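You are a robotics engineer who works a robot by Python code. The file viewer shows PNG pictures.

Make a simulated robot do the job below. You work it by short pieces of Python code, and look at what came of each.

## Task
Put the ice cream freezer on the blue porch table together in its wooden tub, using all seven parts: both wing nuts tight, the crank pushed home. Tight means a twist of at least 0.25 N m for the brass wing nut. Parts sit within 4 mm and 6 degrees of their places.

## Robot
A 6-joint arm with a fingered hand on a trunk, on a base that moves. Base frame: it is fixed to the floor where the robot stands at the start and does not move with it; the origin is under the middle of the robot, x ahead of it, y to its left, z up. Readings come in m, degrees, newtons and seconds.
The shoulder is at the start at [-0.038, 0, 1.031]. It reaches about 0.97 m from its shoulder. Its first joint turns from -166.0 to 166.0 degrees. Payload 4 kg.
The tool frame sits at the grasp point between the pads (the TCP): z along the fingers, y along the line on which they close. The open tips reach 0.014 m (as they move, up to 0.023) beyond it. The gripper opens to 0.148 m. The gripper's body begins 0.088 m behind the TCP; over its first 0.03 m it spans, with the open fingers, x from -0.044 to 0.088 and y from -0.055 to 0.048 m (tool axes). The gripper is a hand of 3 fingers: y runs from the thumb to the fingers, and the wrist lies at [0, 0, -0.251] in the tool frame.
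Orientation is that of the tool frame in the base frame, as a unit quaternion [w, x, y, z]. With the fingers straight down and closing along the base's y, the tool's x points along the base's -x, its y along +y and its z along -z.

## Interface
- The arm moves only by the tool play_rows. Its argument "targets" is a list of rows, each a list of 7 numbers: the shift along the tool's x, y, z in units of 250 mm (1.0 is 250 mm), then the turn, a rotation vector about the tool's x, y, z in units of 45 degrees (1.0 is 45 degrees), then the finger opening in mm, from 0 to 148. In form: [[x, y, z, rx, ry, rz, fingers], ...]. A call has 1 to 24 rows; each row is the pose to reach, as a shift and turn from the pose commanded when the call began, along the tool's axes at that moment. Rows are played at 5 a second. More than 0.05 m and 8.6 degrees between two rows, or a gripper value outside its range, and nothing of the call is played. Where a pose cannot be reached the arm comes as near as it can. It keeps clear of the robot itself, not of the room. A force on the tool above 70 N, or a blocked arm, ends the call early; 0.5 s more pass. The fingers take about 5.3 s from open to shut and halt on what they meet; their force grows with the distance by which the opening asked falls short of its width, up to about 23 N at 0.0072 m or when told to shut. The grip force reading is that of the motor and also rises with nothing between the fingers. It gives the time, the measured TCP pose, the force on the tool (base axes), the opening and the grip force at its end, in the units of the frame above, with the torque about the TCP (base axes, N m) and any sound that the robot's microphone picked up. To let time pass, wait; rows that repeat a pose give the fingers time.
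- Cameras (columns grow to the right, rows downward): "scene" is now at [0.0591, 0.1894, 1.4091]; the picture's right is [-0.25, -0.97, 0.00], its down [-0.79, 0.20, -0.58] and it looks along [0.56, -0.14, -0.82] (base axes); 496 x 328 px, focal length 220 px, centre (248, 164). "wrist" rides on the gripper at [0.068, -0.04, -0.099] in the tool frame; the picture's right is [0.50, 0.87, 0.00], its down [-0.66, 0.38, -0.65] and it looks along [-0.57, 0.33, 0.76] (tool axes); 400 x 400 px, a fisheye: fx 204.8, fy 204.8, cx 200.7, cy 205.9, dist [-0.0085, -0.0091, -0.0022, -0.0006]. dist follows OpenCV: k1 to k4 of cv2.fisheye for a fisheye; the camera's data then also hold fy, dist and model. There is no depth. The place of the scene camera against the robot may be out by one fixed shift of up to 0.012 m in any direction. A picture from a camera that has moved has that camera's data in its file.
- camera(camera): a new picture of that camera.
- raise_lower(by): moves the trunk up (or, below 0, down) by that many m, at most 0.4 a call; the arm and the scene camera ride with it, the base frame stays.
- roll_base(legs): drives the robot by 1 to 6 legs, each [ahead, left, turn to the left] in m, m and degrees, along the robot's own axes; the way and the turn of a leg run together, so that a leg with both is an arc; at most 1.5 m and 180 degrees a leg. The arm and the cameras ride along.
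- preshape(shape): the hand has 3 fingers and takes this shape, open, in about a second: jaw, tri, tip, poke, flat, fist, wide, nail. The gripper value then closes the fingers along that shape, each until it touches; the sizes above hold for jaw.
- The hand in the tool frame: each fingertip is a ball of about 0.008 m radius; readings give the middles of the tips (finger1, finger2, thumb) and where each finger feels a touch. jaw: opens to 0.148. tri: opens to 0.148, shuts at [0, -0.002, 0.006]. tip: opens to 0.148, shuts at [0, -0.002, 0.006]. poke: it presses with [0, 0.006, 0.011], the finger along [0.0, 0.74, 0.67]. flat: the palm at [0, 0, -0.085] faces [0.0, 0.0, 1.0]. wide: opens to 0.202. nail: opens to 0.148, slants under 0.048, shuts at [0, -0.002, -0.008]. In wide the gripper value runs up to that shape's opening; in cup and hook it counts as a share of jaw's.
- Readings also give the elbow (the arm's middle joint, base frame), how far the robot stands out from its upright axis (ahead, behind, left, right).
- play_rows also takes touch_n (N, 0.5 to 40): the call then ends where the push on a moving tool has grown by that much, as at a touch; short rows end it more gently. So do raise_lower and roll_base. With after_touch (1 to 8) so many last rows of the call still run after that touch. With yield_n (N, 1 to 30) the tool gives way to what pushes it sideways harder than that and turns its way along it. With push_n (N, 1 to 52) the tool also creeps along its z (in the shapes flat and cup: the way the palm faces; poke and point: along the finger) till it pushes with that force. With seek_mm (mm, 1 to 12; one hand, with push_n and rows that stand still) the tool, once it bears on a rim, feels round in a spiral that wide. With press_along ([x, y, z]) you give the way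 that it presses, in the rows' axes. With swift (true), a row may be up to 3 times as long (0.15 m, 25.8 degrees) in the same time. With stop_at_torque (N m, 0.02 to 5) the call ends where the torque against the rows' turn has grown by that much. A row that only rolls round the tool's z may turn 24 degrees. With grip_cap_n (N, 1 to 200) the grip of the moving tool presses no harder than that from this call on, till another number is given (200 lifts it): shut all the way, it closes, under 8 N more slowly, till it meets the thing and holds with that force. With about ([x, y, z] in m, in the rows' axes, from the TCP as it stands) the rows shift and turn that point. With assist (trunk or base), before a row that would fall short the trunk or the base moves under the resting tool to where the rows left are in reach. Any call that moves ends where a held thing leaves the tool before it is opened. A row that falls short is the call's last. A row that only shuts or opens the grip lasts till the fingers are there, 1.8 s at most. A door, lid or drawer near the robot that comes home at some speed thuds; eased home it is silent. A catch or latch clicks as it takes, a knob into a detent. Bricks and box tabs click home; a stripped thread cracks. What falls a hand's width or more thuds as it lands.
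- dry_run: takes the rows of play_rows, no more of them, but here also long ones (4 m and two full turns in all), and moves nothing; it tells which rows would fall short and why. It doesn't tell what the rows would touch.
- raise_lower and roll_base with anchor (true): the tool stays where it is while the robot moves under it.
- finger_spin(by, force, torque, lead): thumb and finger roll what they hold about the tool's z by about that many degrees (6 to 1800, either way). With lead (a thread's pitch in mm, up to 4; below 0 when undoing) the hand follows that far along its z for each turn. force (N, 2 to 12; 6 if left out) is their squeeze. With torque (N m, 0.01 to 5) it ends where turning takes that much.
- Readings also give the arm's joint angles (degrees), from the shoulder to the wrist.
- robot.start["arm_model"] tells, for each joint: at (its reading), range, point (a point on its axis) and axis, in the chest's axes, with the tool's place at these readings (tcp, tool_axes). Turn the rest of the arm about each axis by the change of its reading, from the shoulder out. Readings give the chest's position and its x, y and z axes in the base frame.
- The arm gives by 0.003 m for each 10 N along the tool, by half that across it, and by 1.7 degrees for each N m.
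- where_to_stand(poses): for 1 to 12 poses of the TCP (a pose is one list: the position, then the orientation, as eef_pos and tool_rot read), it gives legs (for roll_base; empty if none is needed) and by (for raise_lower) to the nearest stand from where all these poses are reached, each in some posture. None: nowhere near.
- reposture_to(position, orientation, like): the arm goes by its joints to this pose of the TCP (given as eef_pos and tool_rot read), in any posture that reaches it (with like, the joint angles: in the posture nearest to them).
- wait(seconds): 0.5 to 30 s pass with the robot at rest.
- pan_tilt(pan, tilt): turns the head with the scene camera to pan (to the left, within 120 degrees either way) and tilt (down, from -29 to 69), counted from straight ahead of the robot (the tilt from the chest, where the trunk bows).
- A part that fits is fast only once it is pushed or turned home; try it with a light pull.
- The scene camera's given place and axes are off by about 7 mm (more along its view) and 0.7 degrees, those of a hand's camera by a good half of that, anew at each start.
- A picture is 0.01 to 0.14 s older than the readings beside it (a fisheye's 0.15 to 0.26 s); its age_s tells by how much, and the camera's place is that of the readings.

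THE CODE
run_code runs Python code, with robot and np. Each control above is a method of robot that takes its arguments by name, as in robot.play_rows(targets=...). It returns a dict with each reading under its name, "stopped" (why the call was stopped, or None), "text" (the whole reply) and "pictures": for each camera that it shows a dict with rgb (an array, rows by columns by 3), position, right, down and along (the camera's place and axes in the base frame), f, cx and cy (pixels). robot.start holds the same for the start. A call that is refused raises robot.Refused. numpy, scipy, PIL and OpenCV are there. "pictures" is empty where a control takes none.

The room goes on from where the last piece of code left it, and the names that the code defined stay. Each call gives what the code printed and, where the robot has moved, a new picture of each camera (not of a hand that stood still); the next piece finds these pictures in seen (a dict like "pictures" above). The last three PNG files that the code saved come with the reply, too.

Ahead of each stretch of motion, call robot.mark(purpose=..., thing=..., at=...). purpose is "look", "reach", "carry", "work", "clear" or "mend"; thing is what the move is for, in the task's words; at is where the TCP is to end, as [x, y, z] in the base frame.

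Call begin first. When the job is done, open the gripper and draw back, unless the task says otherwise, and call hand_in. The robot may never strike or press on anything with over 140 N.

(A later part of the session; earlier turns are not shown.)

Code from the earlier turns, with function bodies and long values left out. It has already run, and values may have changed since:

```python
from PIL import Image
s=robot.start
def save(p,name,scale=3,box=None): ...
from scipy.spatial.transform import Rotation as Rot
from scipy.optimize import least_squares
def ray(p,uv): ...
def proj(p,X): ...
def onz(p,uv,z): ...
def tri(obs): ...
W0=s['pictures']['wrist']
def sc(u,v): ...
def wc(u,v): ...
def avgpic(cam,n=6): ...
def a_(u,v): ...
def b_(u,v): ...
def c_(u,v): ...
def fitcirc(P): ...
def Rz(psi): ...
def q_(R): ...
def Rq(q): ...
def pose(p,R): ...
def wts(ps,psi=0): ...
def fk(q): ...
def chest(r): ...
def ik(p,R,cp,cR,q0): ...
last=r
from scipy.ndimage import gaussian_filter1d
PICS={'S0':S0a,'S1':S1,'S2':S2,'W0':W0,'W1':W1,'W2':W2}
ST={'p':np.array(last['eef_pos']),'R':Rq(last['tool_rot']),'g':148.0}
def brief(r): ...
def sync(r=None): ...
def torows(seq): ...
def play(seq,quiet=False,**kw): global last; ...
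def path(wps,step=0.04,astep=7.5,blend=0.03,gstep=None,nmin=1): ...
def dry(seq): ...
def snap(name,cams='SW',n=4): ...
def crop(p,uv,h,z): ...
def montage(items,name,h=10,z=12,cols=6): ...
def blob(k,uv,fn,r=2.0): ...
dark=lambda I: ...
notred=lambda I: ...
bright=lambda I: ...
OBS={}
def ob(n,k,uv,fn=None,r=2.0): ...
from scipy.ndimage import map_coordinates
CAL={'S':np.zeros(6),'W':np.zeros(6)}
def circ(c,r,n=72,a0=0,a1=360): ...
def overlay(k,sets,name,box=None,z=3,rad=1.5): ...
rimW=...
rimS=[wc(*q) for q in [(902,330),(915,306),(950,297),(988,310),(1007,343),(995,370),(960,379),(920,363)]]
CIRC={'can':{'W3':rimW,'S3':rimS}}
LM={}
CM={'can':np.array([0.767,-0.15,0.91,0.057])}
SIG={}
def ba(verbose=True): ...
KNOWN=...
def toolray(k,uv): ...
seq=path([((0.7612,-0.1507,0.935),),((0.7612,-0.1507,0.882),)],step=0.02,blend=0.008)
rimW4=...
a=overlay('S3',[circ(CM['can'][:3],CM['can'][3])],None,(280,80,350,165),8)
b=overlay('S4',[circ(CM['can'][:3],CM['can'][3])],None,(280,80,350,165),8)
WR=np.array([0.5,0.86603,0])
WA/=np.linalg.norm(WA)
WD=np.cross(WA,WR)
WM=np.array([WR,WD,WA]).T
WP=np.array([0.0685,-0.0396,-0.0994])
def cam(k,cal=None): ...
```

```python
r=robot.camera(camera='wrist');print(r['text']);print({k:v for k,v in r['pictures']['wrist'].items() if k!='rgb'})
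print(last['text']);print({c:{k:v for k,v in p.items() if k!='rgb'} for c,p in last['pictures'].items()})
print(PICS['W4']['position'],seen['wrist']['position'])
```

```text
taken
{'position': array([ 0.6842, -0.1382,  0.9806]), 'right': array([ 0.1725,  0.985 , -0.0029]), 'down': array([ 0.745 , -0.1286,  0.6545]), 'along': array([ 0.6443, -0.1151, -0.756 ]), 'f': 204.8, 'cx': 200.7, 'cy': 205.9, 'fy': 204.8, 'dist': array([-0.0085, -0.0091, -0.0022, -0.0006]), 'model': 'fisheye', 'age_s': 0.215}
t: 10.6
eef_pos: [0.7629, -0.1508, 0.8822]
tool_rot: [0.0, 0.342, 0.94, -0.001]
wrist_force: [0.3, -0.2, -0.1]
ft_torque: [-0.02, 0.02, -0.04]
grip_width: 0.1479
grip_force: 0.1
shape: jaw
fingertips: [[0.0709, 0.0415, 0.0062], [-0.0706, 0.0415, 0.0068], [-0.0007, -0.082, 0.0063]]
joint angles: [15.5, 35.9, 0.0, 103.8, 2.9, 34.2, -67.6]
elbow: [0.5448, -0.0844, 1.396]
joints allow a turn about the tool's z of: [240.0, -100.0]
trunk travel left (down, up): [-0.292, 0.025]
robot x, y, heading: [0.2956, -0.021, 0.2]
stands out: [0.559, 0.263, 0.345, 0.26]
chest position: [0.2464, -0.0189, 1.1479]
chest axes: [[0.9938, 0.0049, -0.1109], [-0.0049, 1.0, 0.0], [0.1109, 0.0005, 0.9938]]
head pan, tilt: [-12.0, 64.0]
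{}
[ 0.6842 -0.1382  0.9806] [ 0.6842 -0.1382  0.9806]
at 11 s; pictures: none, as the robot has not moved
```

```python
last=robot.wait(seconds=0.5);brief(last);snap('5')
p=PICS['W5'];Ri=p['R'].inv();print(p['position'],Ri.apply(p['position']-p['tcp']),Ri.apply(p['right']),Ri.apply(p['along']))
d=np.abs(PICS['W5']['rgb'].astype(int)-PICS['W4']['rgb']).mean(2);print(d.max(),d.mean())
save(np.clip(d*8,0,255).astype(np.uint8),'a.png',2)
```

```text
t 11.1 pos [0.7628, -0.1508, 0.8825] rv [-40.   -0.   -0.3] F [-0.3, 0.1, -0.6] T [-0.01, 0.0, -0.02] w 0.1479 gf 0.0 stopped None
   tips [[0.0709, 0.0415, 0.0062], [-0.0706, 0.0415, 0.0068], [-0.0007, -0.082, 0.0063]] q [15.5, 35.9, 0.0, 103.8, 2.9, 34.2, -67.6]
   >> mean force: [-0.11, 0.0, 0.05]
[ 0.6841 -0.1382  0.9809] [ 0.0681 -0.0412 -0.0985] [ 0.5008  0.8656 -0.0014] [-0.5655  0.3284  0.7564]
89.66666666666667 4.946366666666667
at 11 s; pictures: scene, wrist, a.png
```

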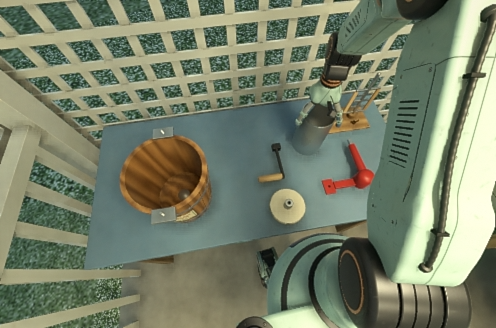

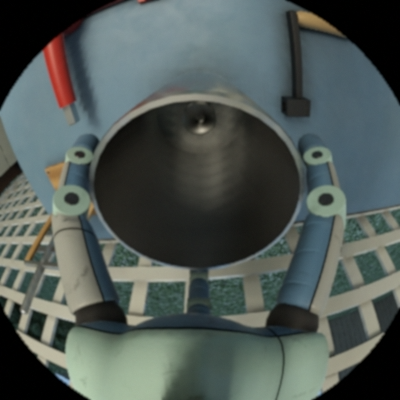

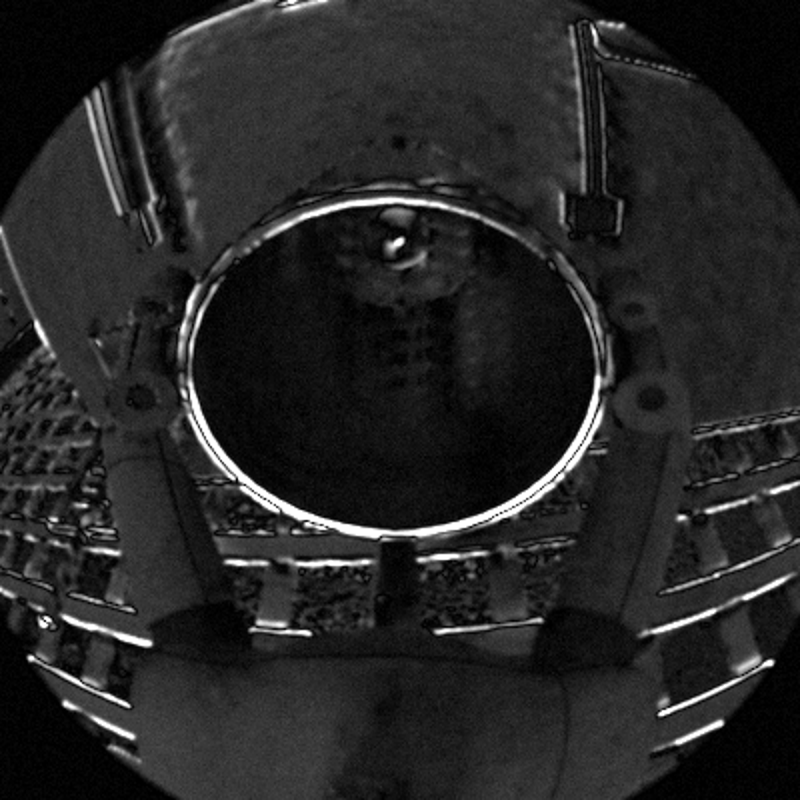

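```python
DP={}
def cam(k,cal=None,dp=None):
    p=PICS[k];c=(cal or CAL)[k[0]]
    M=np.array([p['right'],p['down'],p['along']]).T;pos=np.array(p['position'])
    if k[0]=='W':
        pos=0.3*pos+0.7*(p['tcp']+M@WM.T@WP)
    d=(dp if dp is not None else DP).get(k,np.zeros(6))
    M2=M@Rot.from_rotvec(c[3:]+d[3:]).as_matrix()
    q=dict(p);q['position']=pos+M@c[:3]+d[:3];q['right'],q['down'],q['along']=M2.T
    return q
LOOSE={'W3':3,'W4':2,'W1':2}
KT=[((0.0709,0.0415,0.0062),(309.4,145.3),0.8),((-0.0706,0.0415,0.0068),(199.3,263.6),1.2),((-0.0007,-0.082,0.0063),(88.7,145.3),0.8)]
KNOWN[:]=[k for k in KNOWN if k[0][0]=='S']
def toolcam(cal=None):
    c=(cal or CAL)['W'];q=dict(PICS['W2']);q['position']=WP+WM@c[:3];q['right'],q['down'],q['along']=(WM@Rot.from_rotvec(c[3:]).as_matrix()).T;return q
def camdirs(p,pts):
    M=np.array([p['right'],p['down'],p['along']]);return np.array([np.linalg.solve(M.T,ray(p,q)) for q in pts])
EXTRA=[]
def ba(verbose=True,only=None):
    names=[n for n in OBS if len(OBS[n])>1];cn=list(CIRC)
    for n in names:
        if n not in LM: LM[n]=tri([(cam(k),uv) for k,uv in OBS[n].items()])[0]
    ks=sorted({k for n in names for k in OBS[n]}|{k for n in cn for k in CIRC[n]}|{k[0] for k in KNOWN})
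    CD={(n,k):camdirs(PICS[k],pts) for n in cn for k,pts in CIRC[n].items()}
    x0=np.r_[CAL['S'],CAL['W'],np.concatenate([LM[n] for n in names]),np.concatenate([CM[n] for n in cn]),np.concatenate([DP.get(k,np.zeros(6)) for k in ks])]
    o1=12+3*len(names);o2=o1+4*len(cn)
    def f(x,lab=None):
        cal={'S':x[:6],'W':x[6:12]};dp={k:x[o2+6*i:o2+6*i+6] for i,k in enumerate(ks)};C={k:cam(k,cal,dp) for k in ks}
        res=[x[:3]/0.008,x[3:6]/np.radians(0.6),x[6:9]/0.005,x[9:12]/np.radians(0.4)]
        for k in ks: res+=[dp[k][:3]/(0.0008*LOOSE.get(k,1)),dp[k][3:]/np.radians(0.06*LOOSE.get(k,1))]
        V={}
        for i,n in enumerate(names):
            X=x[12+3*i:15+3*i];V[n]=X
            for k,uv in OBS[n].items():
                e=proj(C[k],X)-np.array(uv);res.append(e/SIG.get(n,0.5))
                if lab is not None: lab.setdefault(n,[]).append(f'{k}({e[0]:.1f},{e[1]:.1f})')
        for i,n in enumerate(cn):
            c=x[o1+4*i:o1+4*i+4];V[n]=c
            for k,pts in CIRC[n].items():
                p=C[k];D=CD[n,k]@np.array([p['right'],p['down'],p['along']]);t=(c[2]-p['position'][2])/D[:,2]
                Q=p['position']+D*t[:,None]
                e=(np.linalg.norm(Q[:,:2]-c[:2],axis=1)-c[3])*p['f']/t;res.append(e/0.5*min(1,np.sqrt(8/len(pts))))
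                if lab is not None: lab.setdefault(n,[]).append(f'{k}(m{e.mean():.1f},s{e.std():.1f})')
        for k,X,uv,sg in KNOWN:
            e=proj(C[k],X)-np.array(uv);res.append(e/sg)
            if lab is not None: lab.setdefault('known',[]).append(f'{k}({e[0]:.1f},{e[1]:.1f})')
        tc=toolcam(cal)
        for X,uv,sg in KT:
            e=proj(tc,X)-np.array(uv);res.append(e/sg)
            if lab is not None: lab.setdefault('known',[]).append(f'T({e[0]:.1f},{e[1]:.1f})')
        for fn in EXTRA: res.append(np.atleast_1d(fn(V)))
        return np.concatenate(res)
    o=least_squares(f,x0,loss='soft_l1',f_scale=2,x_scale=0.01,max_nfev=15);x=o.x
    sd=np.sqrt(np.diag(np.linalg.inv(o.jac.T@o.jac)))
    CAL['S']=x[:6];CAL['W']=x[6:12];lab={};f(x,lab)
    for i,k in enumerate(ks): DP[k]=x[o2+6*i:o2+6*i+6]
    for c,j in [('S',0),('W',6)]: print(c,(x[j:j+3]*1000).round(1),np.degrees(x[j+3:j+6]).round(2),'sd',(sd[j:j+3]*1000).round(1),np.degrees(sd[j+3:j+6]).round(2))
    for i,n in enumerate(names):
        LM[n]=x[12+3*i:15+3*i]
        if not only or n in only: print(n,LM[n],(sd[12+3*i:15+3*i]*1000).round(1),' '.join(lab[n]) if verbose else '')
    for i,n in enumerate(cn):
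        CM[n]=x[o1+4*i:o1+4*i+4]
        if not only or n in only: print(n,CM[n],(sd[o1+4*i:o1+4*i+4]*1000).round(1),' '.join(lab[n]))
    if verbose: print(lab.get('known'))
def snap(name,cams='SW',n=4,wait=True):
    global last
    if wait:
        last=robot.wait(seconds=0.5)
        print('settled',last['eef_pos'],'-cmd',((np.array(last['eef_pos'])-ST['p'])*1000).round(1),[l for l in last['text'].split('\n') if 'mean' in l or 'touch' in l or 'sound' in l],'T',last['ft_torque'])
    for c in cams:
        p=avgpic({'S':'scene','W':'wrist'}[c],n);p['tcp']=np.array(last['eef_pos']);p['R']=Rq(last['tool_rot']);p['tips']=np.array(last['fingertips']);p['cmd']=ST['p'].copy();PICS[c+name]=p
def edgepts(k,c,r,fn,sign,w=0.006,n=72,a0=0,a1=360,thr=0.0):
    p=cam(k);I=fn(p['rgb'].astype(float));out=[]
    for a in np.radians(np.linspace(a0,a1,n,endpoint=False)):
        rr=np.linspace(r-w,r+w,81);X=np.array(c)+rr[:,None]*np.array([np.cos(a),np.sin(a),0]);uv=proj(p,X)
        v=map_coordinates(I,[uv[:,1]-.5,uv[:,0]-.5],order=3,mode='nearest');g=sign*np.gradient(gaussian_filter1d(v,1.5))/np.linalg.norm(uv[1]-uv[0]);i=np.argmax(g)
        if 2<i<78 and g[i]>thr: out.append(tuple(uv[i]))
    return out
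def robustcirc(k,pts,z,tol=0.001):
    P=np.array([onz(cam(k),q,z) for q in pts]);rng=np.random.default_rng(0);best=None
    for _ in range(300):
        c,r,_s=fitcirc(P[rng.choice(len(P),3,replace=False)]);m=np.abs(np.linalg.norm(P[:,:2]-c,axis=1)-r)<tol
        if best is None or m.sum()>best.sum(): best=m
    return fitcirc(P[best]),[q for q,b in zip(pts,best) if b]
del CIRC['can']
ba(False)
pts=edgepts('W5',(0.749,-0.151,0.907),0.055,bright,1,w=0.007)
for z in [0.9,0.905,0.91]:
    f_,pp=robustcirc('W5',pts,z);print(z,f_,len(pp),fitcirc([onz(cam('S3'),q,z) for q in rimS]))
overlay('W5',[np.array([onz(cam('W5'),q,0.9) for q in pp])],'a.png')
```

```text
S [-0.3  5.8 10.2] [-0.19 -0.23  0.09] sd [2.7 2.1 2.2] [0.17 0.2  0.2 ]
W [ 2.5 -0.5 -9. ] [ 0.26 -0.3  -0.22] sd [0.8 0.6 0.7] [0.18 0.19 0.18]
holeL [ 0.5471 -0.1725  0.7245] [1.7 1.6 2.5] 
holeR [ 0.5386 -0.4165  0.7259] [1.9 2.2 3.3] 
lid [0.5066 0.0003 0.7697] [1.6 1.6 2.4] 
studN [0.4956 0.3576 0.9621] [2.8 2.4 3.8] 
studF [0.7358 0.3481 0.9664] [5.  2.6 4.8] 
hub [ 0.7456 -0.0206  0.728 ] [1.9 1.9 3.1] 
dtop [ 0.831  -0.3778  0.9582] [2.3 2.9 2.1] 
shaft [ 0.7043 -0.2997  0.7664] [1.6 2.2 3.2] 
bFR [ 0.7641 -0.4366  0.7265] [2.1 3.  3.6] 
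bBL [ 0.8896 -0.2449  0.7252] [2.9 2.1 3.9] 
bFL [ 0.7703 -0.2406  0.7257] [3.2 2.1 3.9] 
tub [0.6191 0.353  0.9478 0.1182] [2.8 2.2 3.1 0.7] S0(m-0.3,s0.3) S1(m0.5,s0.5) S2(m-0.1,s0.3)
0.9 (array([ 0.7561, -0.1511]), np.float64(0.06158952310192191), np.float64(0.0001897157514639559)) 71 (array([ 0.7591, -0.1534]), np.float64(0.05878560850428606), np.float64(0.0009538736823742587))
0.905 (array([ 0.7517, -0.1501]), np.float64(0.05808985078778028), np.float64(0.00017893562313179193)) 71 (array([ 0.7555, -0.1507]), np.float64(0.05829413731214653), np.float64(0.0009458989169894104))
0.91 (array([ 0.7473, -0.1492]), np.float64(0.05459017847362974), np.float64(0.00016815549479962455)) 71 (array([ 0.7519, -0.1479]), np.float64(0.05780266612001076), np.float64(0.000937924151604598))
at 11 s; pictures: a.png
```

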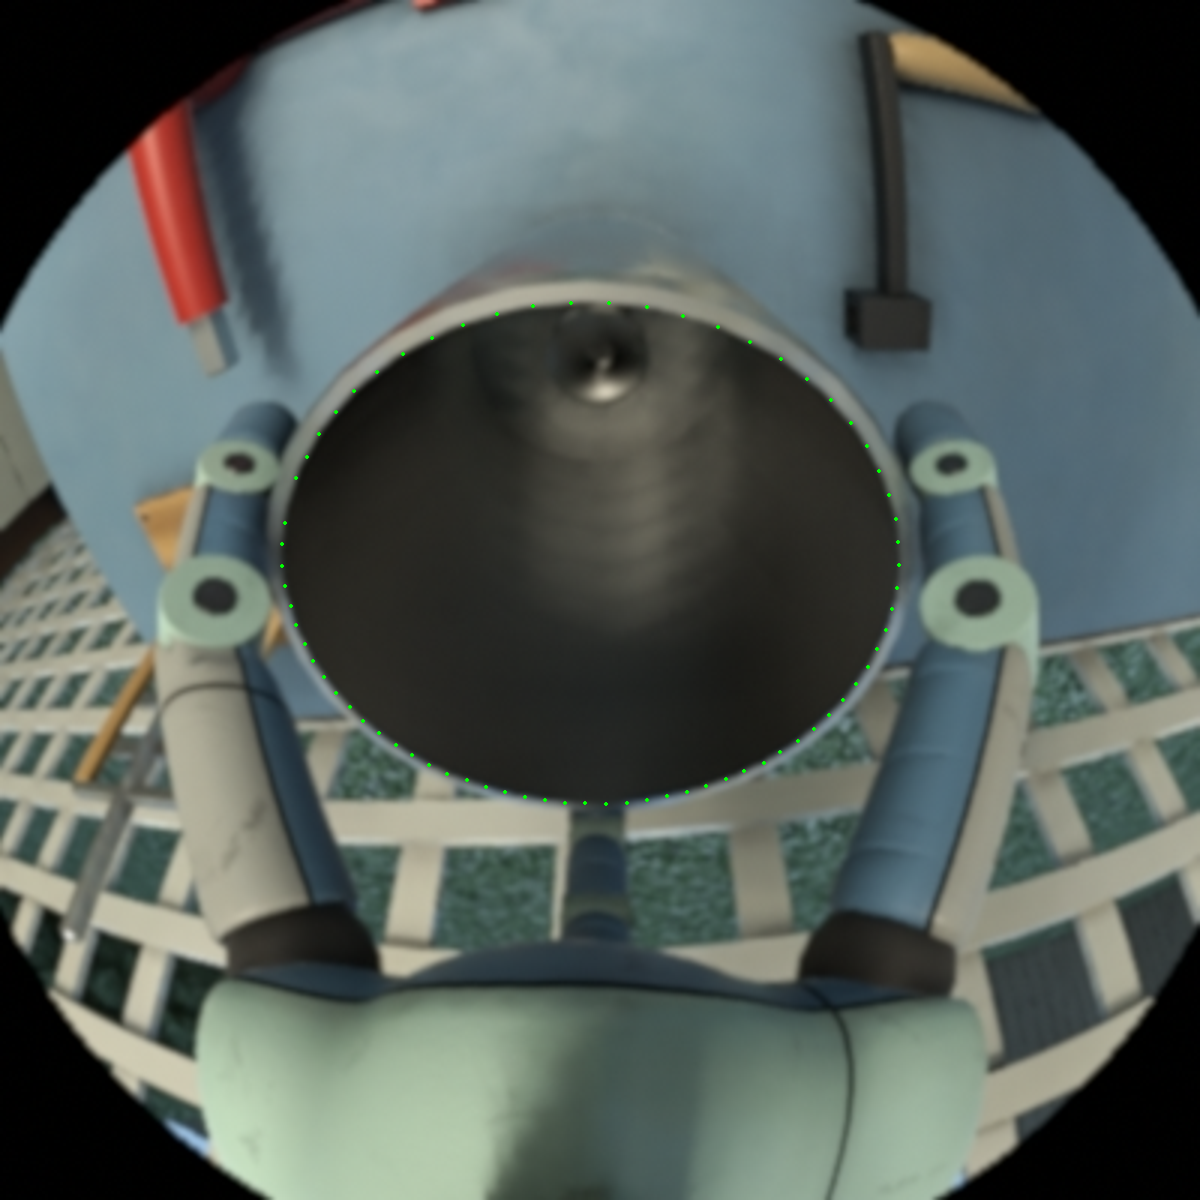

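```python
ST['p']=ST['p']+np.array([0.0012,0,0.0002])
p=np.array([0.7482,-0.1494,0.888]);R=ST['R']
seq=path([(p,R,134)],step=0.01)+[(p,R,g) for g in (128,122,116,110,104,100,100)]
r=play(seq);snap('6')
pts=edgepts('W6',(0.748,-0.1494,0.909),0.055,bright,1,w=0.006)
for z in [0.905,0.91]:
    f_,pp=robustcirc('W6',pts,z);print(z,f_,len(pp))
```

```text
t 13.6 pos [0.7474, -0.15, 0.8882] rv [-39.9   0.   -0. ] F [0.0, 0.1, -0.3] T [0.04, 0.0, -0.01] w 0.1119 gf 22.8 stopped None
   tips [[0.0548, 0.0326, 0.0077], [-0.0511, 0.0297, 0.0078], [0.0003, -0.0629, 0.0055]] q [15.9, 33.7, 0.0, 106.9, 3.2, 33.3, -68.3]
   >> mean force: [-0.96, -0.18, -0.05]
   >> touch: [[0.0499, 0.0308, 0.007], [-0.0467, 0.0277, 0.0066], [-0.0004, -0.0575, 0.0061]]
   >> joints allow a turn about the tool's z of: [240.0, -100.0]
settled [0.7476, -0.1502, 0.8882] -cmd [-0.6 -0.8  0.2] ['mean force: [-0.96, -0.89, -0.16]', 'touch: [[0.051, 0.0304, 0.0067], [-0.0463, 0.0271, 0.0071], [-0.0009, -0.0576, 0.0062]]'] T [0.08, -0.03, -0.02]
0.905 (array([ 0.7527, -0.15  ]), np.float64(0.05743177132554165), np.float64(0.0003124100582047067)) 69
0.91 (array([ 0.7478, -0.149 ]), np.float64(0.054224816206557655), np.float64(0.00029496527089872213)) 69
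at 14 s; pictures: scene, wrist
```

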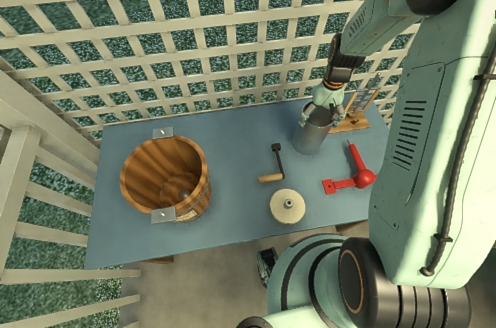

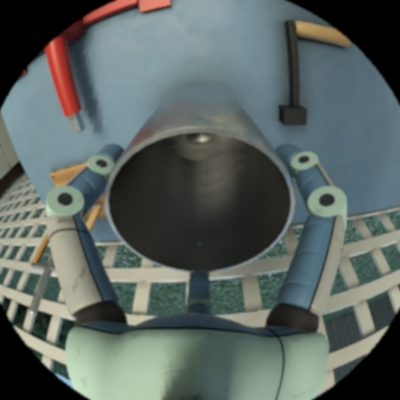

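```python
robot.mark(purpose='carry',thing='can',at=[0.617,0.353,0.91])
def tipc(r=None):
    r=r or last;c,rad,_=fitcirc(r['fingertips']);return np.r_[c,0],rad
c,rad=tipc();print(c,rad)
R=Rz(15);off=R.apply(c);tub=np.array([0.617,0.353,0])-off
seq=path([((0.748,-0.149,0.97),Rz(-40)),((0.69,0.07,1.165),Rz(-15)),(tub+[0,0.0,1.165],R),(tub+[0,0,1.075],R)],blend=0.02)
for p,_,_ in seq: print(p)
d=dry(seq)
```

```text
[ 0.0014 -0.001   0.    ] 0.061868900930150274
[ 0.7482 -0.1493  0.9038]
[ 0.748  -0.1489  0.9352]
[ 0.746  -0.1413  0.971 ]
[ 0.7394 -0.1167  0.9987]
[ 0.7318 -0.0879  1.0244]
[ 0.7242 -0.059   1.0501]
[ 0.7165 -0.0301  1.0758]
[ 0.7089 -0.0013  1.1015]
[0.7012 0.0276 1.1272]
[0.6935 0.0569 1.1517]
[0.6848 0.0906 1.164 ]
[0.6752 0.1285 1.165 ]
[0.6656 0.1666 1.165 ]
[0.6559 0.2048 1.165 ]
[0.6463 0.243  1.165 ]
[0.6366 0.2812 1.165 ]
[0.627  0.3191 1.1647]
[0.6197 0.3482 1.1552]
[0.6182 0.3543 1.1222]
[0.6181 0.3544 1.0908]
[0.6181 0.3544 1.075 ]
dry: every row is in reach
fingertips at the last pose, as now bent (base frame): [[0.555, 0.37, 1.067], [0.658, 0.397, 1.067], [0.633, 0.293, 1.068]]
at 14 s; pictures: scene, wrist
```

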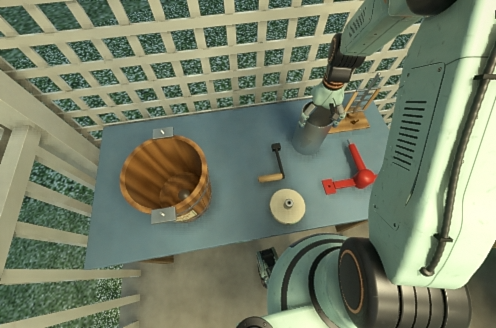

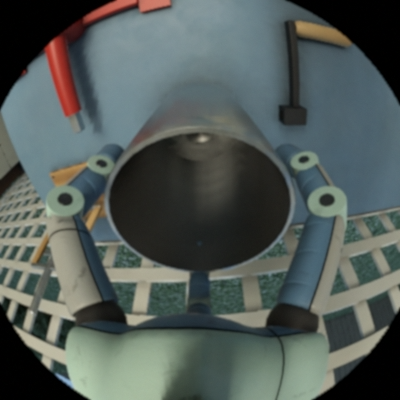

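```python
r=play(seq);snap('7')
overlay('W7',[circ(CM['tub'][:3],CM['tub'][3]),np.array(list(LM.values()))],'a.png')
overlay('S7',[circ(CM['tub'][:3],CM['tub'][3]),np.array(list(LM.values()))],'b.png')
```

```text
t 18.8 pos [0.6154, 0.3533, 1.0746] rv [14.9 -0.2  0.1] F [-0.3, -0.2, -4.1] T [0.01, 0.01, 0.02] w 0.112 gf 23.2 stopped None
   tips [[0.0543, 0.0329, 0.0076], [-0.0518, 0.0308, 0.008], [0.0004, -0.0619, 0.0061]] q [-49.3, 20.1, 0.0, 96.6, -5.7, 59.0, -52.8]
   >> touch: [[0.0502, 0.0311, 0.0075], [-0.0472, 0.0287, 0.0079], [-0.0009, -0.0568, 0.0056]]
   >> joints allow a turn about the tool's z of: [220.0, -120.0]
settled [0.6155, 0.3532, 1.0748] -cmd [-2.6 -1.2 -0.2] ['mean force: [-0.27, -0.04, -5.35]', 'touch: [[0.0498, 0.0308, 0.007], [-0.0474, 0.0291, 0.0077], [-0.0017, -0.0566, 0.0062]]'] T [-0.01, 0.01, -0.01]
at 19 s; pictures: scene, wrist, a.png, b.png
```

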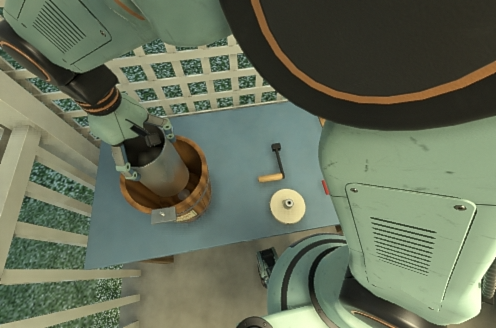

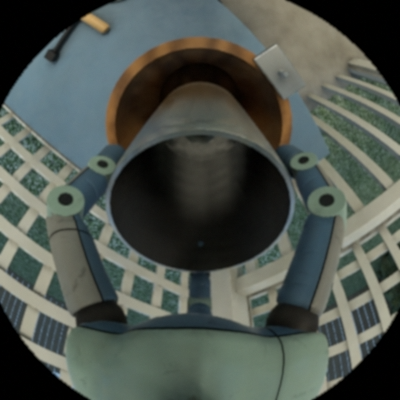

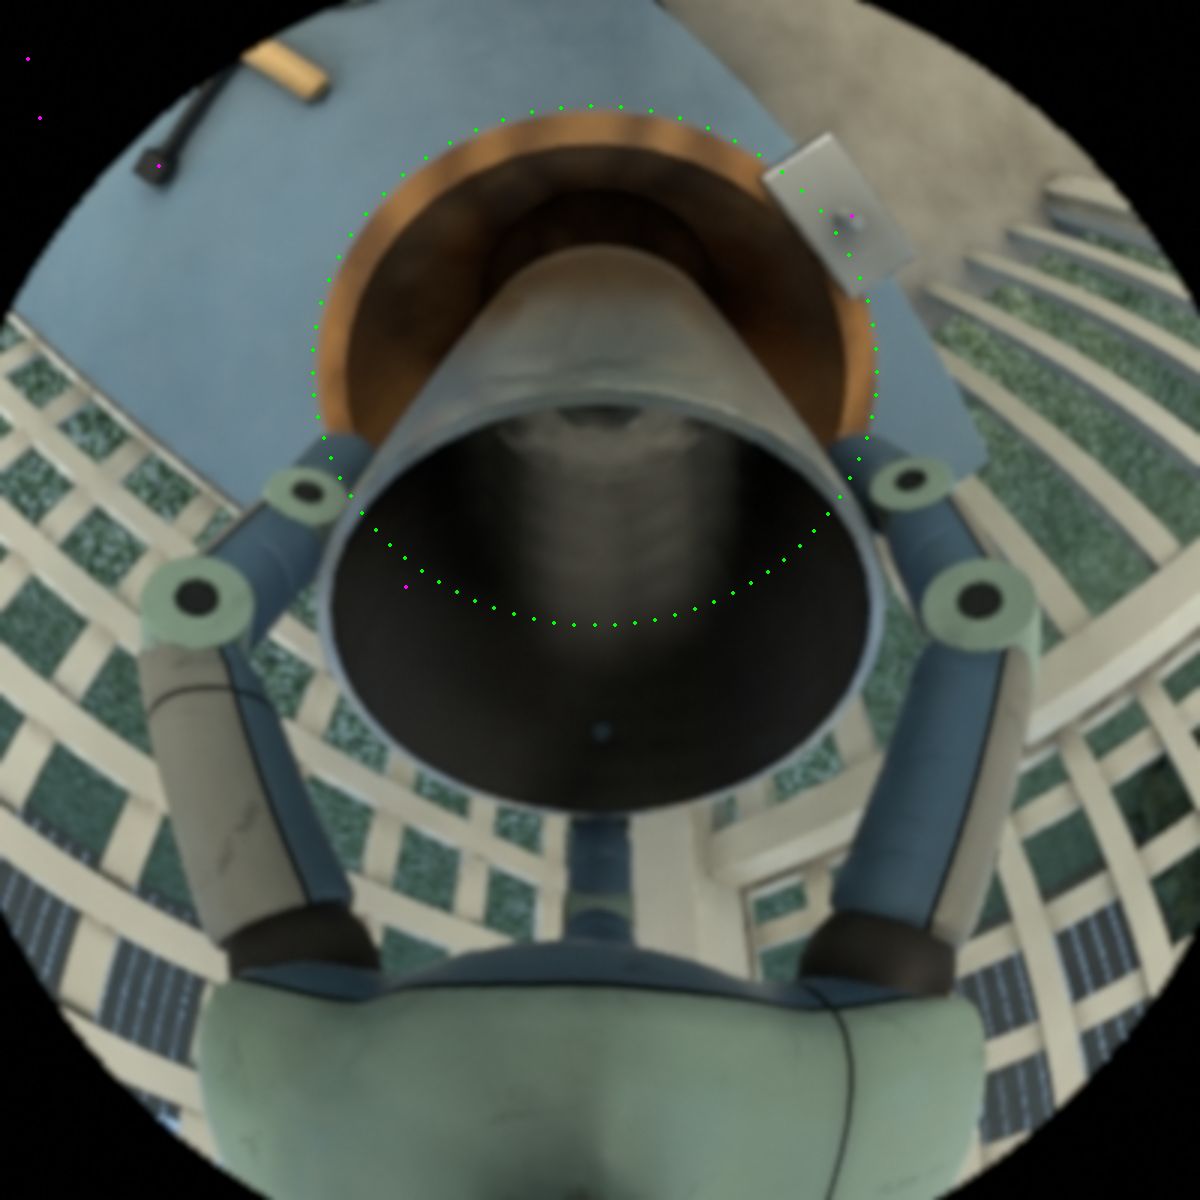

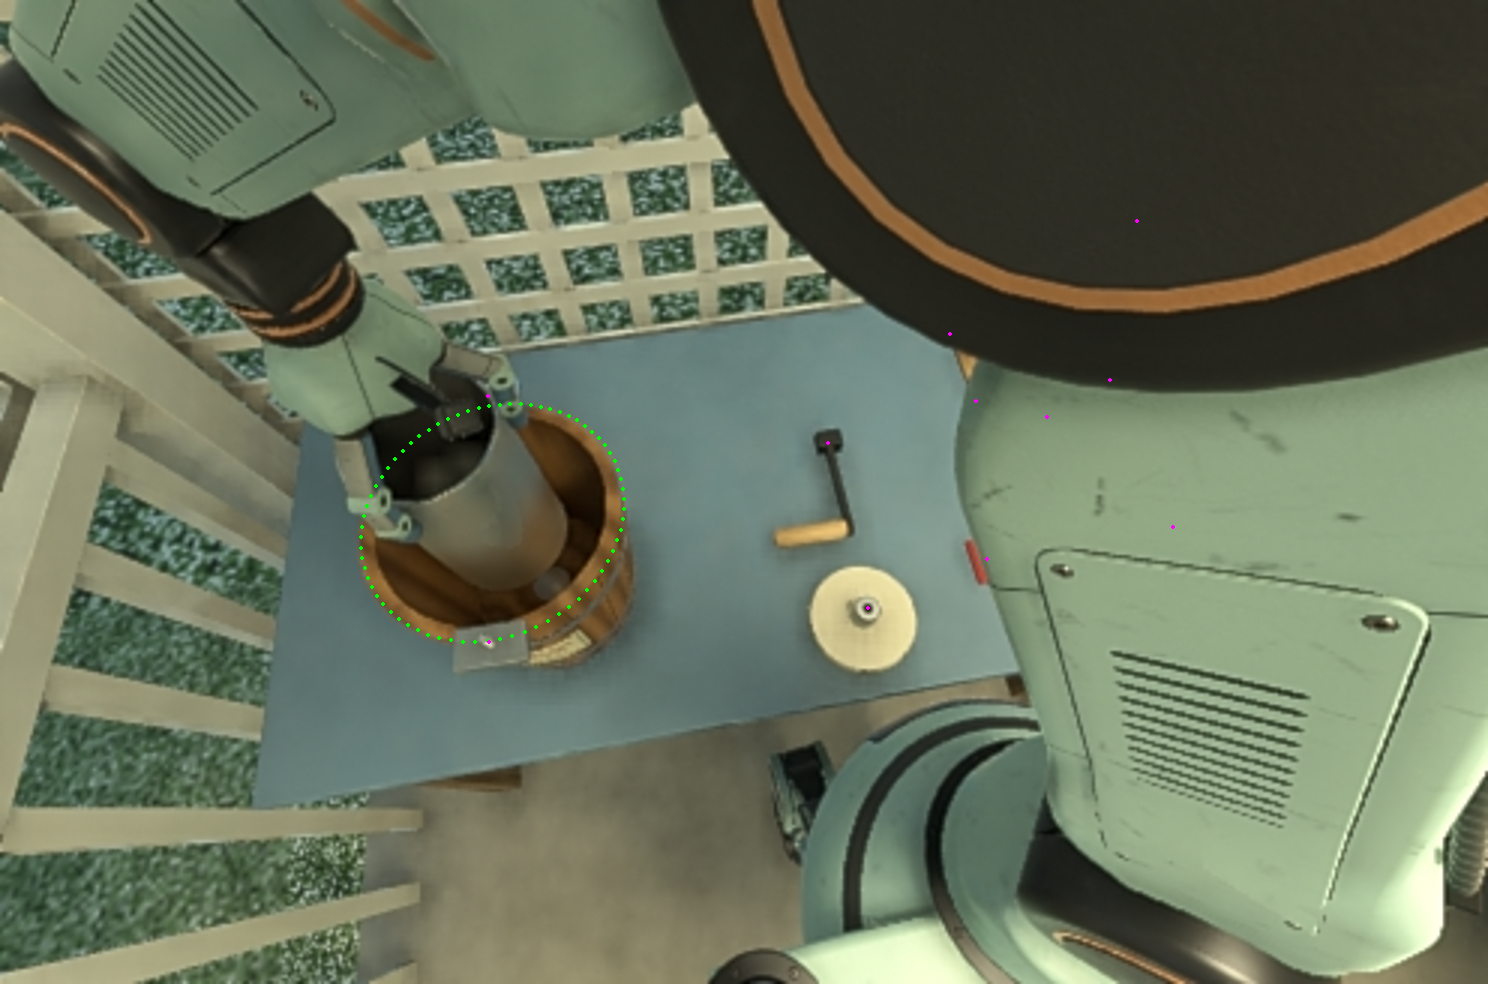

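```python
wood=lambda I:I[...,0]-I[...,2]
c=CM['tub']
CIRC['tub']={};CIRC['tubin']={};CM['tubin']=np.r_[c[:3],0.105]
for k in ['S0','S1','S2','W7']:
    rng_=[(20,160),(200,340)] if k[0]=='S' else [(130,160),(198,315)]
    pts=sum([edgepts(k,c[:3],c[3],wood,-1,w=0.006,n=20,a0=a,a1=b,thr=4) for a,b in rng_],[])
    f_,pp=robustcirc(k,pts,c[2]);print(k,'out',f_,len(pp));CIRC['tub'][k]=pp
    pts=sum([edgepts(k,c[:3],0.105,bright,1,w=0.006,n=20,a0=a,a1=b,thr=4) for a,b in rng_],[])
    f_,pp=robustcirc(k,pts,c[2]);print(k,'in',f_,len(pp));CIRC['tubin'][k]=pp
def d_(u,v): return (110+u/10,115+v/10)
for n,a,b,w in [('N1',b_(583,612),d_(650,912),wc(760,179)),('N2',b_(582,707),d_(662,1045),wc(829,131)),('N3',b_(348,748),d_(412,1092),wc(916,257)),('N4',b_(353,650),d_(412,952),wc(851,298))]:
    ob(n,'S0',a);ob(n,'S2',b);ob(n,'W7',w)
for n,a,b in [('F1',b_(603,135),d_(634,208)),('F2',b_(598,72),d_(630,115)),('F3',b_(412,97),d_(430,140)),('F4',b_(410,162),d_(428,238))]:
    ob(n,'S0',a);ob(n,'S2',b)
ob('hub','W7',wc(156,167))
EXTRA[:]=[lambda V:(V['tub'][:3]-V['tubin'][:3])/0.0004,
 lambda V:(np.mean([V[n][:2] for n in ['N1','N2','N3','N4','F1','F2','F3','F4']],0)-V['tubin'][:2])/0.0005,
 lambda V:np.array([V[n][2]-V['N1'][2] for n in ['N2','N3','N4','F1','F2','F3','F4']])/0.0005,
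 lambda V:(V['studN'][2]-V['studF'][2])/0.002, lambda V:(V['holeL'][2]-V['holeR'][2])/0.0005]
ba()
montage([(k,uv,n) for n in ['N1','N2','N3','N4','F1','F2','F3','F4'] for k,uv in OBS[n].items()],'a.png')
p=PICS['W7'];ax=p['tcp']+p['R'].apply(tipc()[0])
a=overlay('W7',[circ(ax+[0,0,-0.168],0.056),circ(ax+[0,0,0.02],0.056)],None,(90,60,310,290),5);a.save('b.png')
overlay('S7',[circ(ax+[0,0,-0.168],0.056),circ(ax+[0,0,0.02],0.056),p['tcp']+p['R'].apply(p['tips'])],'c.png',(110,110,215,230),9)
```

```text
S0 out (array([0.6192, 0.3543]), np.float64(0.1183034599246921), np.float64(0.0005450336557988427)) 29
S0 in (array([0.6199, 0.3549]), np.float64(0.10498030881244133), np.float64(0.0004452312868264045)) 39
S1 out (array([0.6189, 0.3545]), np.float64(0.1186424138908322), np.float64(0.0005740604575004619)) 30
S1 in (array([0.6204, 0.3553]), np.float64(0.10474524010121816), np.float64(0.00044720947286369195)) 37
S2 out (array([0.6199, 0.3549]), np.float64(0.11787058639346232), np.float64(0.0003878363408721517)) 32
S2 in (array([0.6199, 0.355 ]), np.float64(0.10472841127358509), np.float64(0.00030704049203705944)) 39
W7 out (array([0.619, 0.354]), np.float64(0.11670842392504377), np.float64(0.00023954620894385821)) 39
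W7 in (array([0.6189, 0.354 ]), np.float64(0.10353047274716326), np.float64(0.00017588839376821952)) 40
S [-0.4  6.4 10.8] [-0.21 -0.17 -0.05] sd [2.1 1.7 1.2] [0.14 0.16 0.11]
W [ 2.3 -0.4 -9.2] [ 0.29 -0.26 -0.2 ] sd [0.7 0.5 0.7] [0.15 0.17 0.15]
holeL [ 0.5462 -0.1727  0.7258] [1.5 1.3 2.1] S0(0.3,-0.1) S1(-0.0,-0.2) S2(-0.2,-0.1) W0(-0.0,-0.1) W1(0.0,0.1) W2(0.2,-0.2)
holeR [ 0.5385 -0.417   0.7258] [1.7 1.9 2.2] S0(-0.3,0.2) S1(0.0,0.1) S2(-0.2,0.1) W1(-0.2,0.2) W2(-0.2,-0.3)
lid [ 0.5059 -0.0001  0.7702] [1.4 1.2 2.1] S0(0.0,-0.1) S1(-0.1,0.1) S2(-0.0,0.0) W0(0.0,-0.0) W1(-0.0,0.2) W2(-0.0,-0.1)
studN [0.4939 0.3568 0.9618] [2.  1.5 2.8] S0(0.0,-0.1) S1(-0.2,-0.1) S2(0.1,0.2)
studF [0.7373 0.3487 0.9624] [3.4 1.7 3. ] S0(0.1,0.3) S1(0.1,-0.1) S2(-0.2,-0.1)
hub [ 0.7453 -0.021   0.7288] [1.7 1.6 2.5] S0(-0.3,-0.4) S1(-0.4,-0.5) S2(-0.2,-0.6) W0(-0.3,-0.1) W1(-0.1,-0.0) W2(-0.2,1.1) W3(-0.4,-0.0) W4(-0.0,-0.4) W7(0.7,-0.4)
dtop [ 0.8306 -0.3773  0.9584] [2.2 2.8 2. ] S0(0.1,0.4) S1(0.1,0.5) S2(-0.3,0.3) W3(-0.1,0.4) W4(-0.1,0.1)
shaft [ 0.7041 -0.2999  0.7664] [1.5 2.  3.1] S0(0.8,-0.3) S1(0.5,-0.9) S2(0.5,-0.7) W2(-0.1,-0.4) W3(0.9,0.1) W4(0.1,-0.3)
bFR [ 0.7639 -0.4366  0.7265] [2.  2.9 3.4] S0(0.1,0.2) S1(0.2,-0.3) S2(0.1,0.0) W2(-0.4,0.2) W3(0.2,-0.6) W4(0.1,0.2)
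bBL [ 0.8894 -0.245   0.7249] [2.8 1.9 3.6] S0(-0.1,-0.4) S1(-0.4,0.5) W0(0.4,-0.1) W1(-0.0,-0.1) W2(-0.2,0.3) W3(-0.3,-0.0)
bFL [ 0.7697 -0.2407  0.7259] [3.1 1.9 3.7] S0(-0.1,-0.1) S1(0.5,0.3) S2(-0.1,-0.1) W0(-0.4,0.1) W1(0.2,-0.3) W2(0.2,0.3)
N1 [0.5117 0.329  0.9511] [1.  1.  1.5] S0(-0.2,0.2) S2(0.1,0.2) W7(-0.1,0.1)
N2 [0.4775 0.3295 0.9512] [1.  1.  1.5] S0(-0.1,0.1) S2(-0.5,0.3) W7(-0.3,-0.1)
N3 [0.4796 0.3892 0.951 ] [1.1 1.2 1.5] S0(-0.2,-0.2) S2(-0.2,-0.3) W7(0.1,-0.2)
N4 [0.5134 0.3873 0.9511] [1.1 1.2 1.6] S0(0.5,-0.1) S2(0.4,0.1) W7(0.3,0.4)
F1 [0.7258 0.3205 0.9511] [2.  1.6 1.6] S0(-0.4,0.0) S2(0.3,0.0)
F2 [0.76   0.3205 0.9511] [2.1 1.5 1.6] S0(-0.1,0.2) S2(0.1,-0.1)
F3 [0.7625 0.3802 0.9511] [2.1 1.6 1.6] S0(0.0,-0.1) S2(-0.1,0.1)
F4 [0.7273 0.3807 0.9511] [2.  1.6 1.6] S0(-0.2,-0.1) S2(0.2,0.1)
tub [0.6196 0.3547 0.9451 0.1183] [1.1 1.  1.4 0.5] S0(m0.0,s0.2) S1(m0.1,s0.2) S2(m-0.1,s0.1) W7(m-0.0,s0.2)
tubin [0.6197 0.3548 0.9453 0.1049] [1.1 1.  1.4 0.4] S0(m0.0,s0.2) S1(m-0.0,s0.2) S2(m-0.0,s0.1) W7(m0.0,s0.1)
['S0(-0.1,0.1)', 'S0(0.0,0.4)', 'S2(0.1,-0.1)', 'S2(0.5,-0.5)', 'S3(-0.1,0.3)', 'S3(-0.1,-0.7)', 'T(0.1,0.1)', 'T(0.5,-2.7)', 'T(-0.0,0.4)']
at 19 s; pictures: a.png, b.png, c.png
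```

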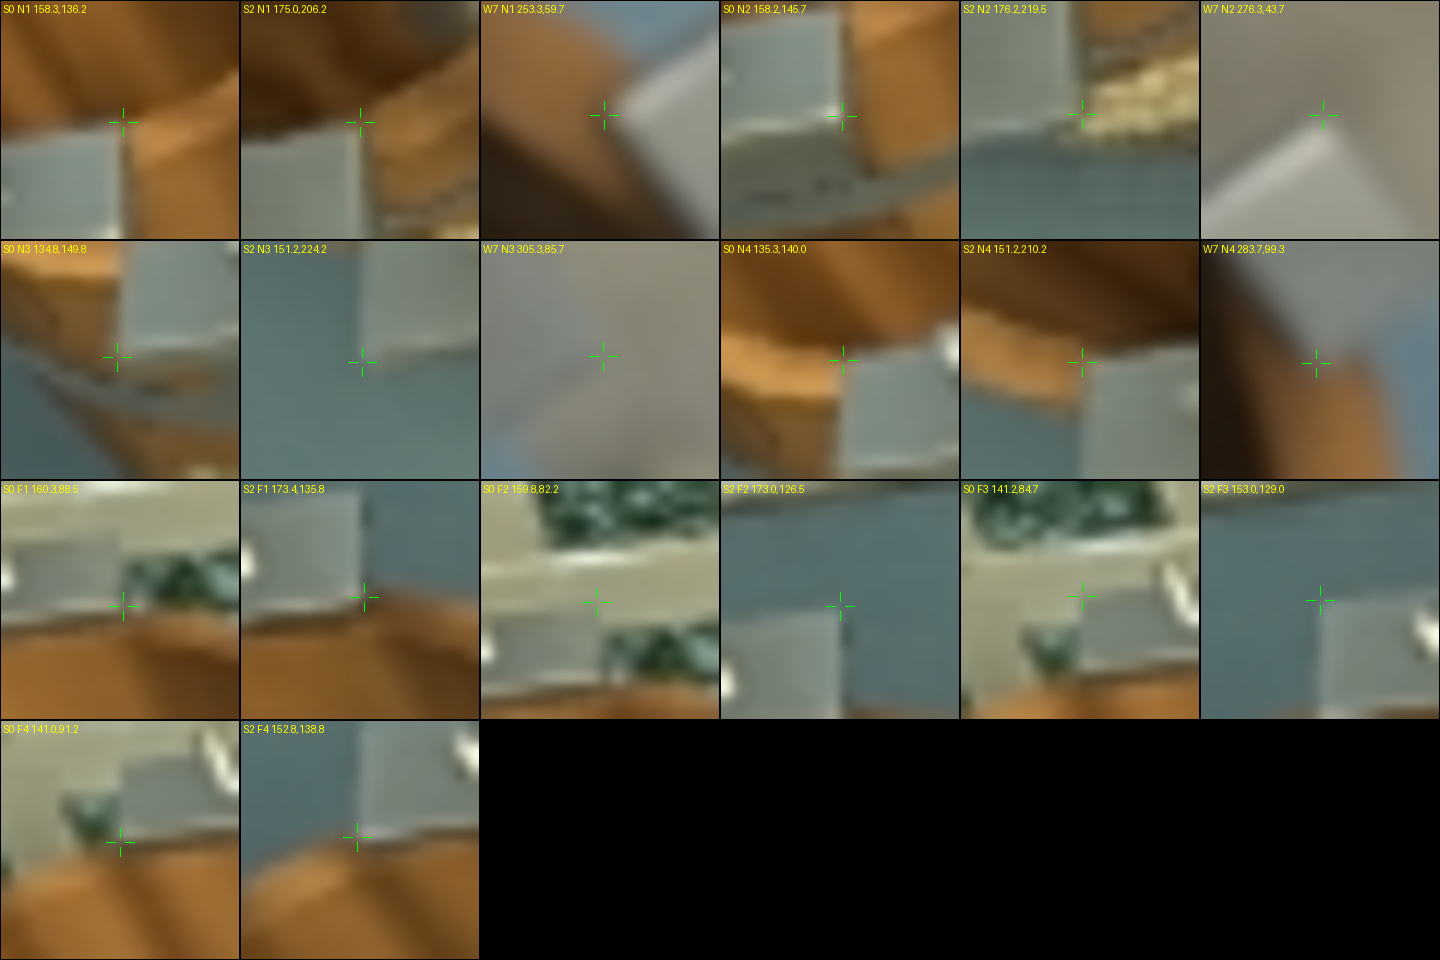

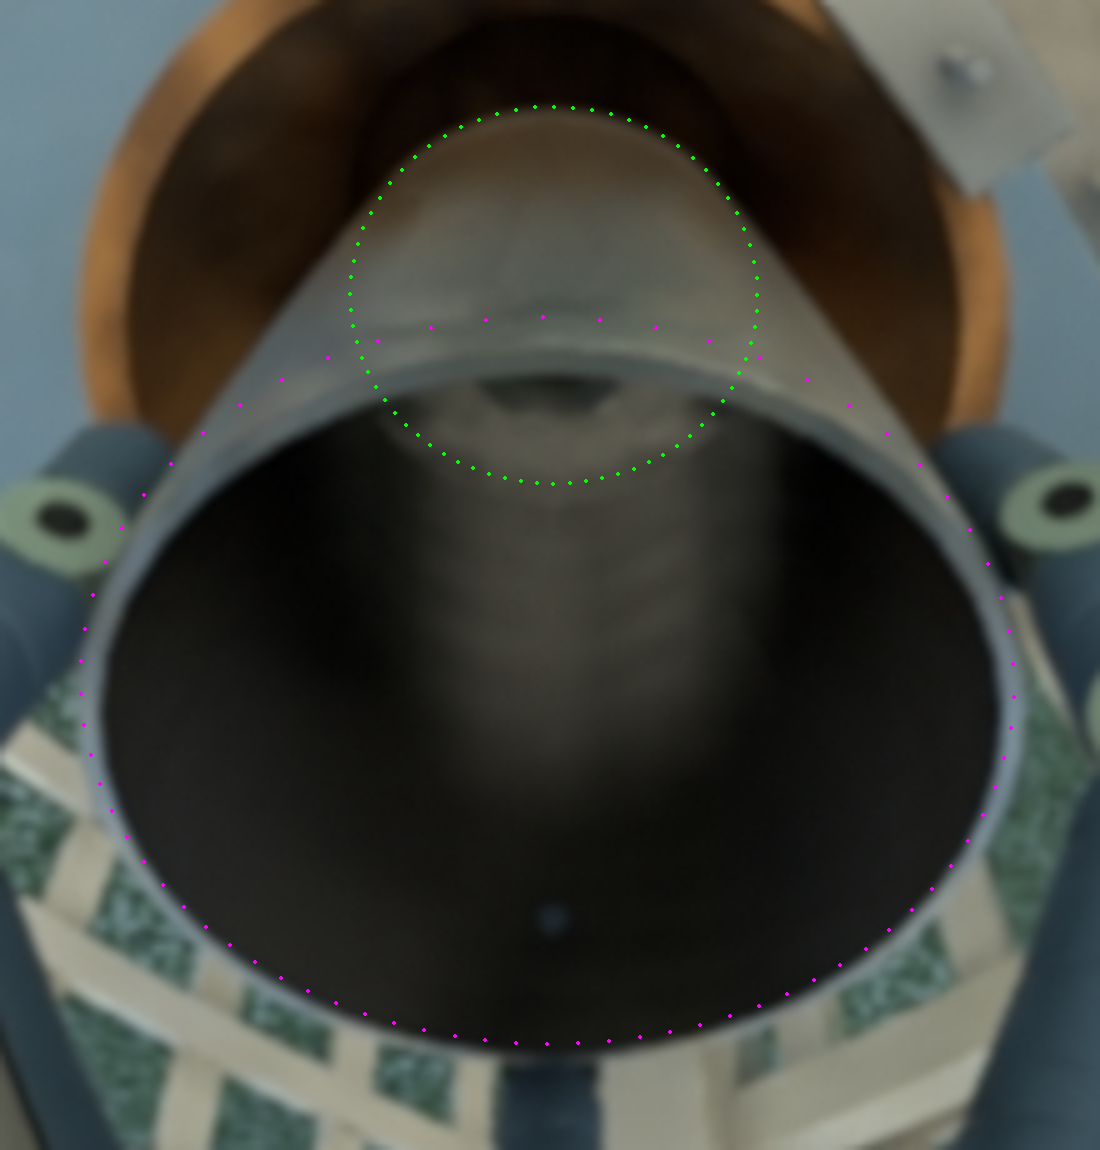

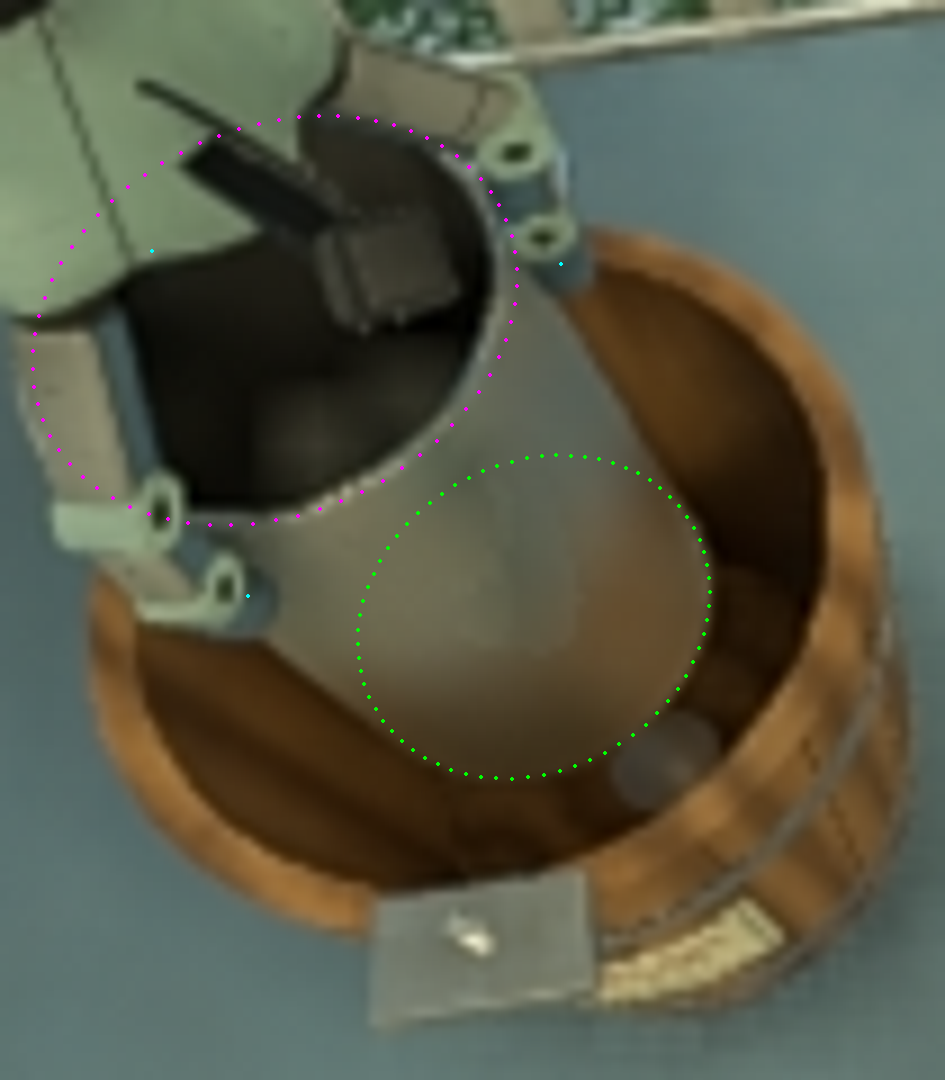

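```python
TUB=CM['tubin'][:2].copy()
d=np.r_[TUB-ax[:2],0]-np.array([0.0004,0.0004,0]);print(d)
p=ST['p']+d
r=play(path([((p[0],p[1],0.94),)]))
r=play(path([((p[0],p[1],0.893),)],step=0.004),touch_n=7)
snap('8')
overlay('W8',[circ(CM['tub'][:3],CM['tubin'][3]),circ(np.r_[TUB,last['eef_pos'][2]-0.168],0.056)],'a.png')
```

```text
[0.0056 0.0017 0.    ]
t 20.8 pos [0.6229, 0.3552, 0.9385] rv [14.9 -0.2  0. ] F [1.2, -0.1, -4.0] T [0.07, -0.04, 0.0] w 0.112 gf 22.7 stopped None
   tips [[0.0543, 0.0329, 0.0076], [-0.0525, 0.0316, 0.0065], [-0.0006, -0.0619, 0.0071]] q [-47.4, 32.0, 0.0, 102.1, -7.1, 41.6, -52.3]
   >> touch: [[0.0501, 0.0306, 0.0066], [-0.0472, 0.0289, 0.0073], [-0.0011, -0.0578, 0.0058]]
   >> joints allow a turn about the tool's z of: [220.0, -120.0]
t 23.6 pos [0.6225, 0.3542, 0.9075] rv [15.2  0.1  0.1] F [-0.5, 0.2, -2.8] T [-0.02, 0.14, 0.0] w 0.112 gf 22.9 stopped stopped in row 12: the force on the tool changed by as much as was asked; the commanded pose now lies on the row's line, as far along as the tool got
   tips [[0.0543, 0.0329, 0.0076], [-0.0513, 0.0312, 0.0077], [-0.0006, -0.0619, 0.0071]] q [-47.1, 35.5, 0.0, 102.4, -7.4, 38.0, -52.0]
   >> touch: [[0.05, 0.0313, 0.0077], [-0.0471, 0.0297, 0.0074], [-0.0005, -0.0571, 0.0056]]
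   >> joints allow a turn about the tool's z of: [220.0, -120.0]
   >> stopped in row 12: the force on the tool changed by as much as was asked; the commanded pose now lies on the row's line, as far along as the tool got
settled [0.6225, 0.3543, 0.9075] -cmd [0.  0.1 0. ] ['mean force: [-1.06, -0.44, -2.09]', 'touch: [[0.0501, 0.031, 0.0066], [-0.047, 0.0307, 0.007], [-0.0013, -0.057, 0.0056]]'] T [-0.03, 0.1, 0.01]
at 24 s; pictures: scene, wrist, a.png
```

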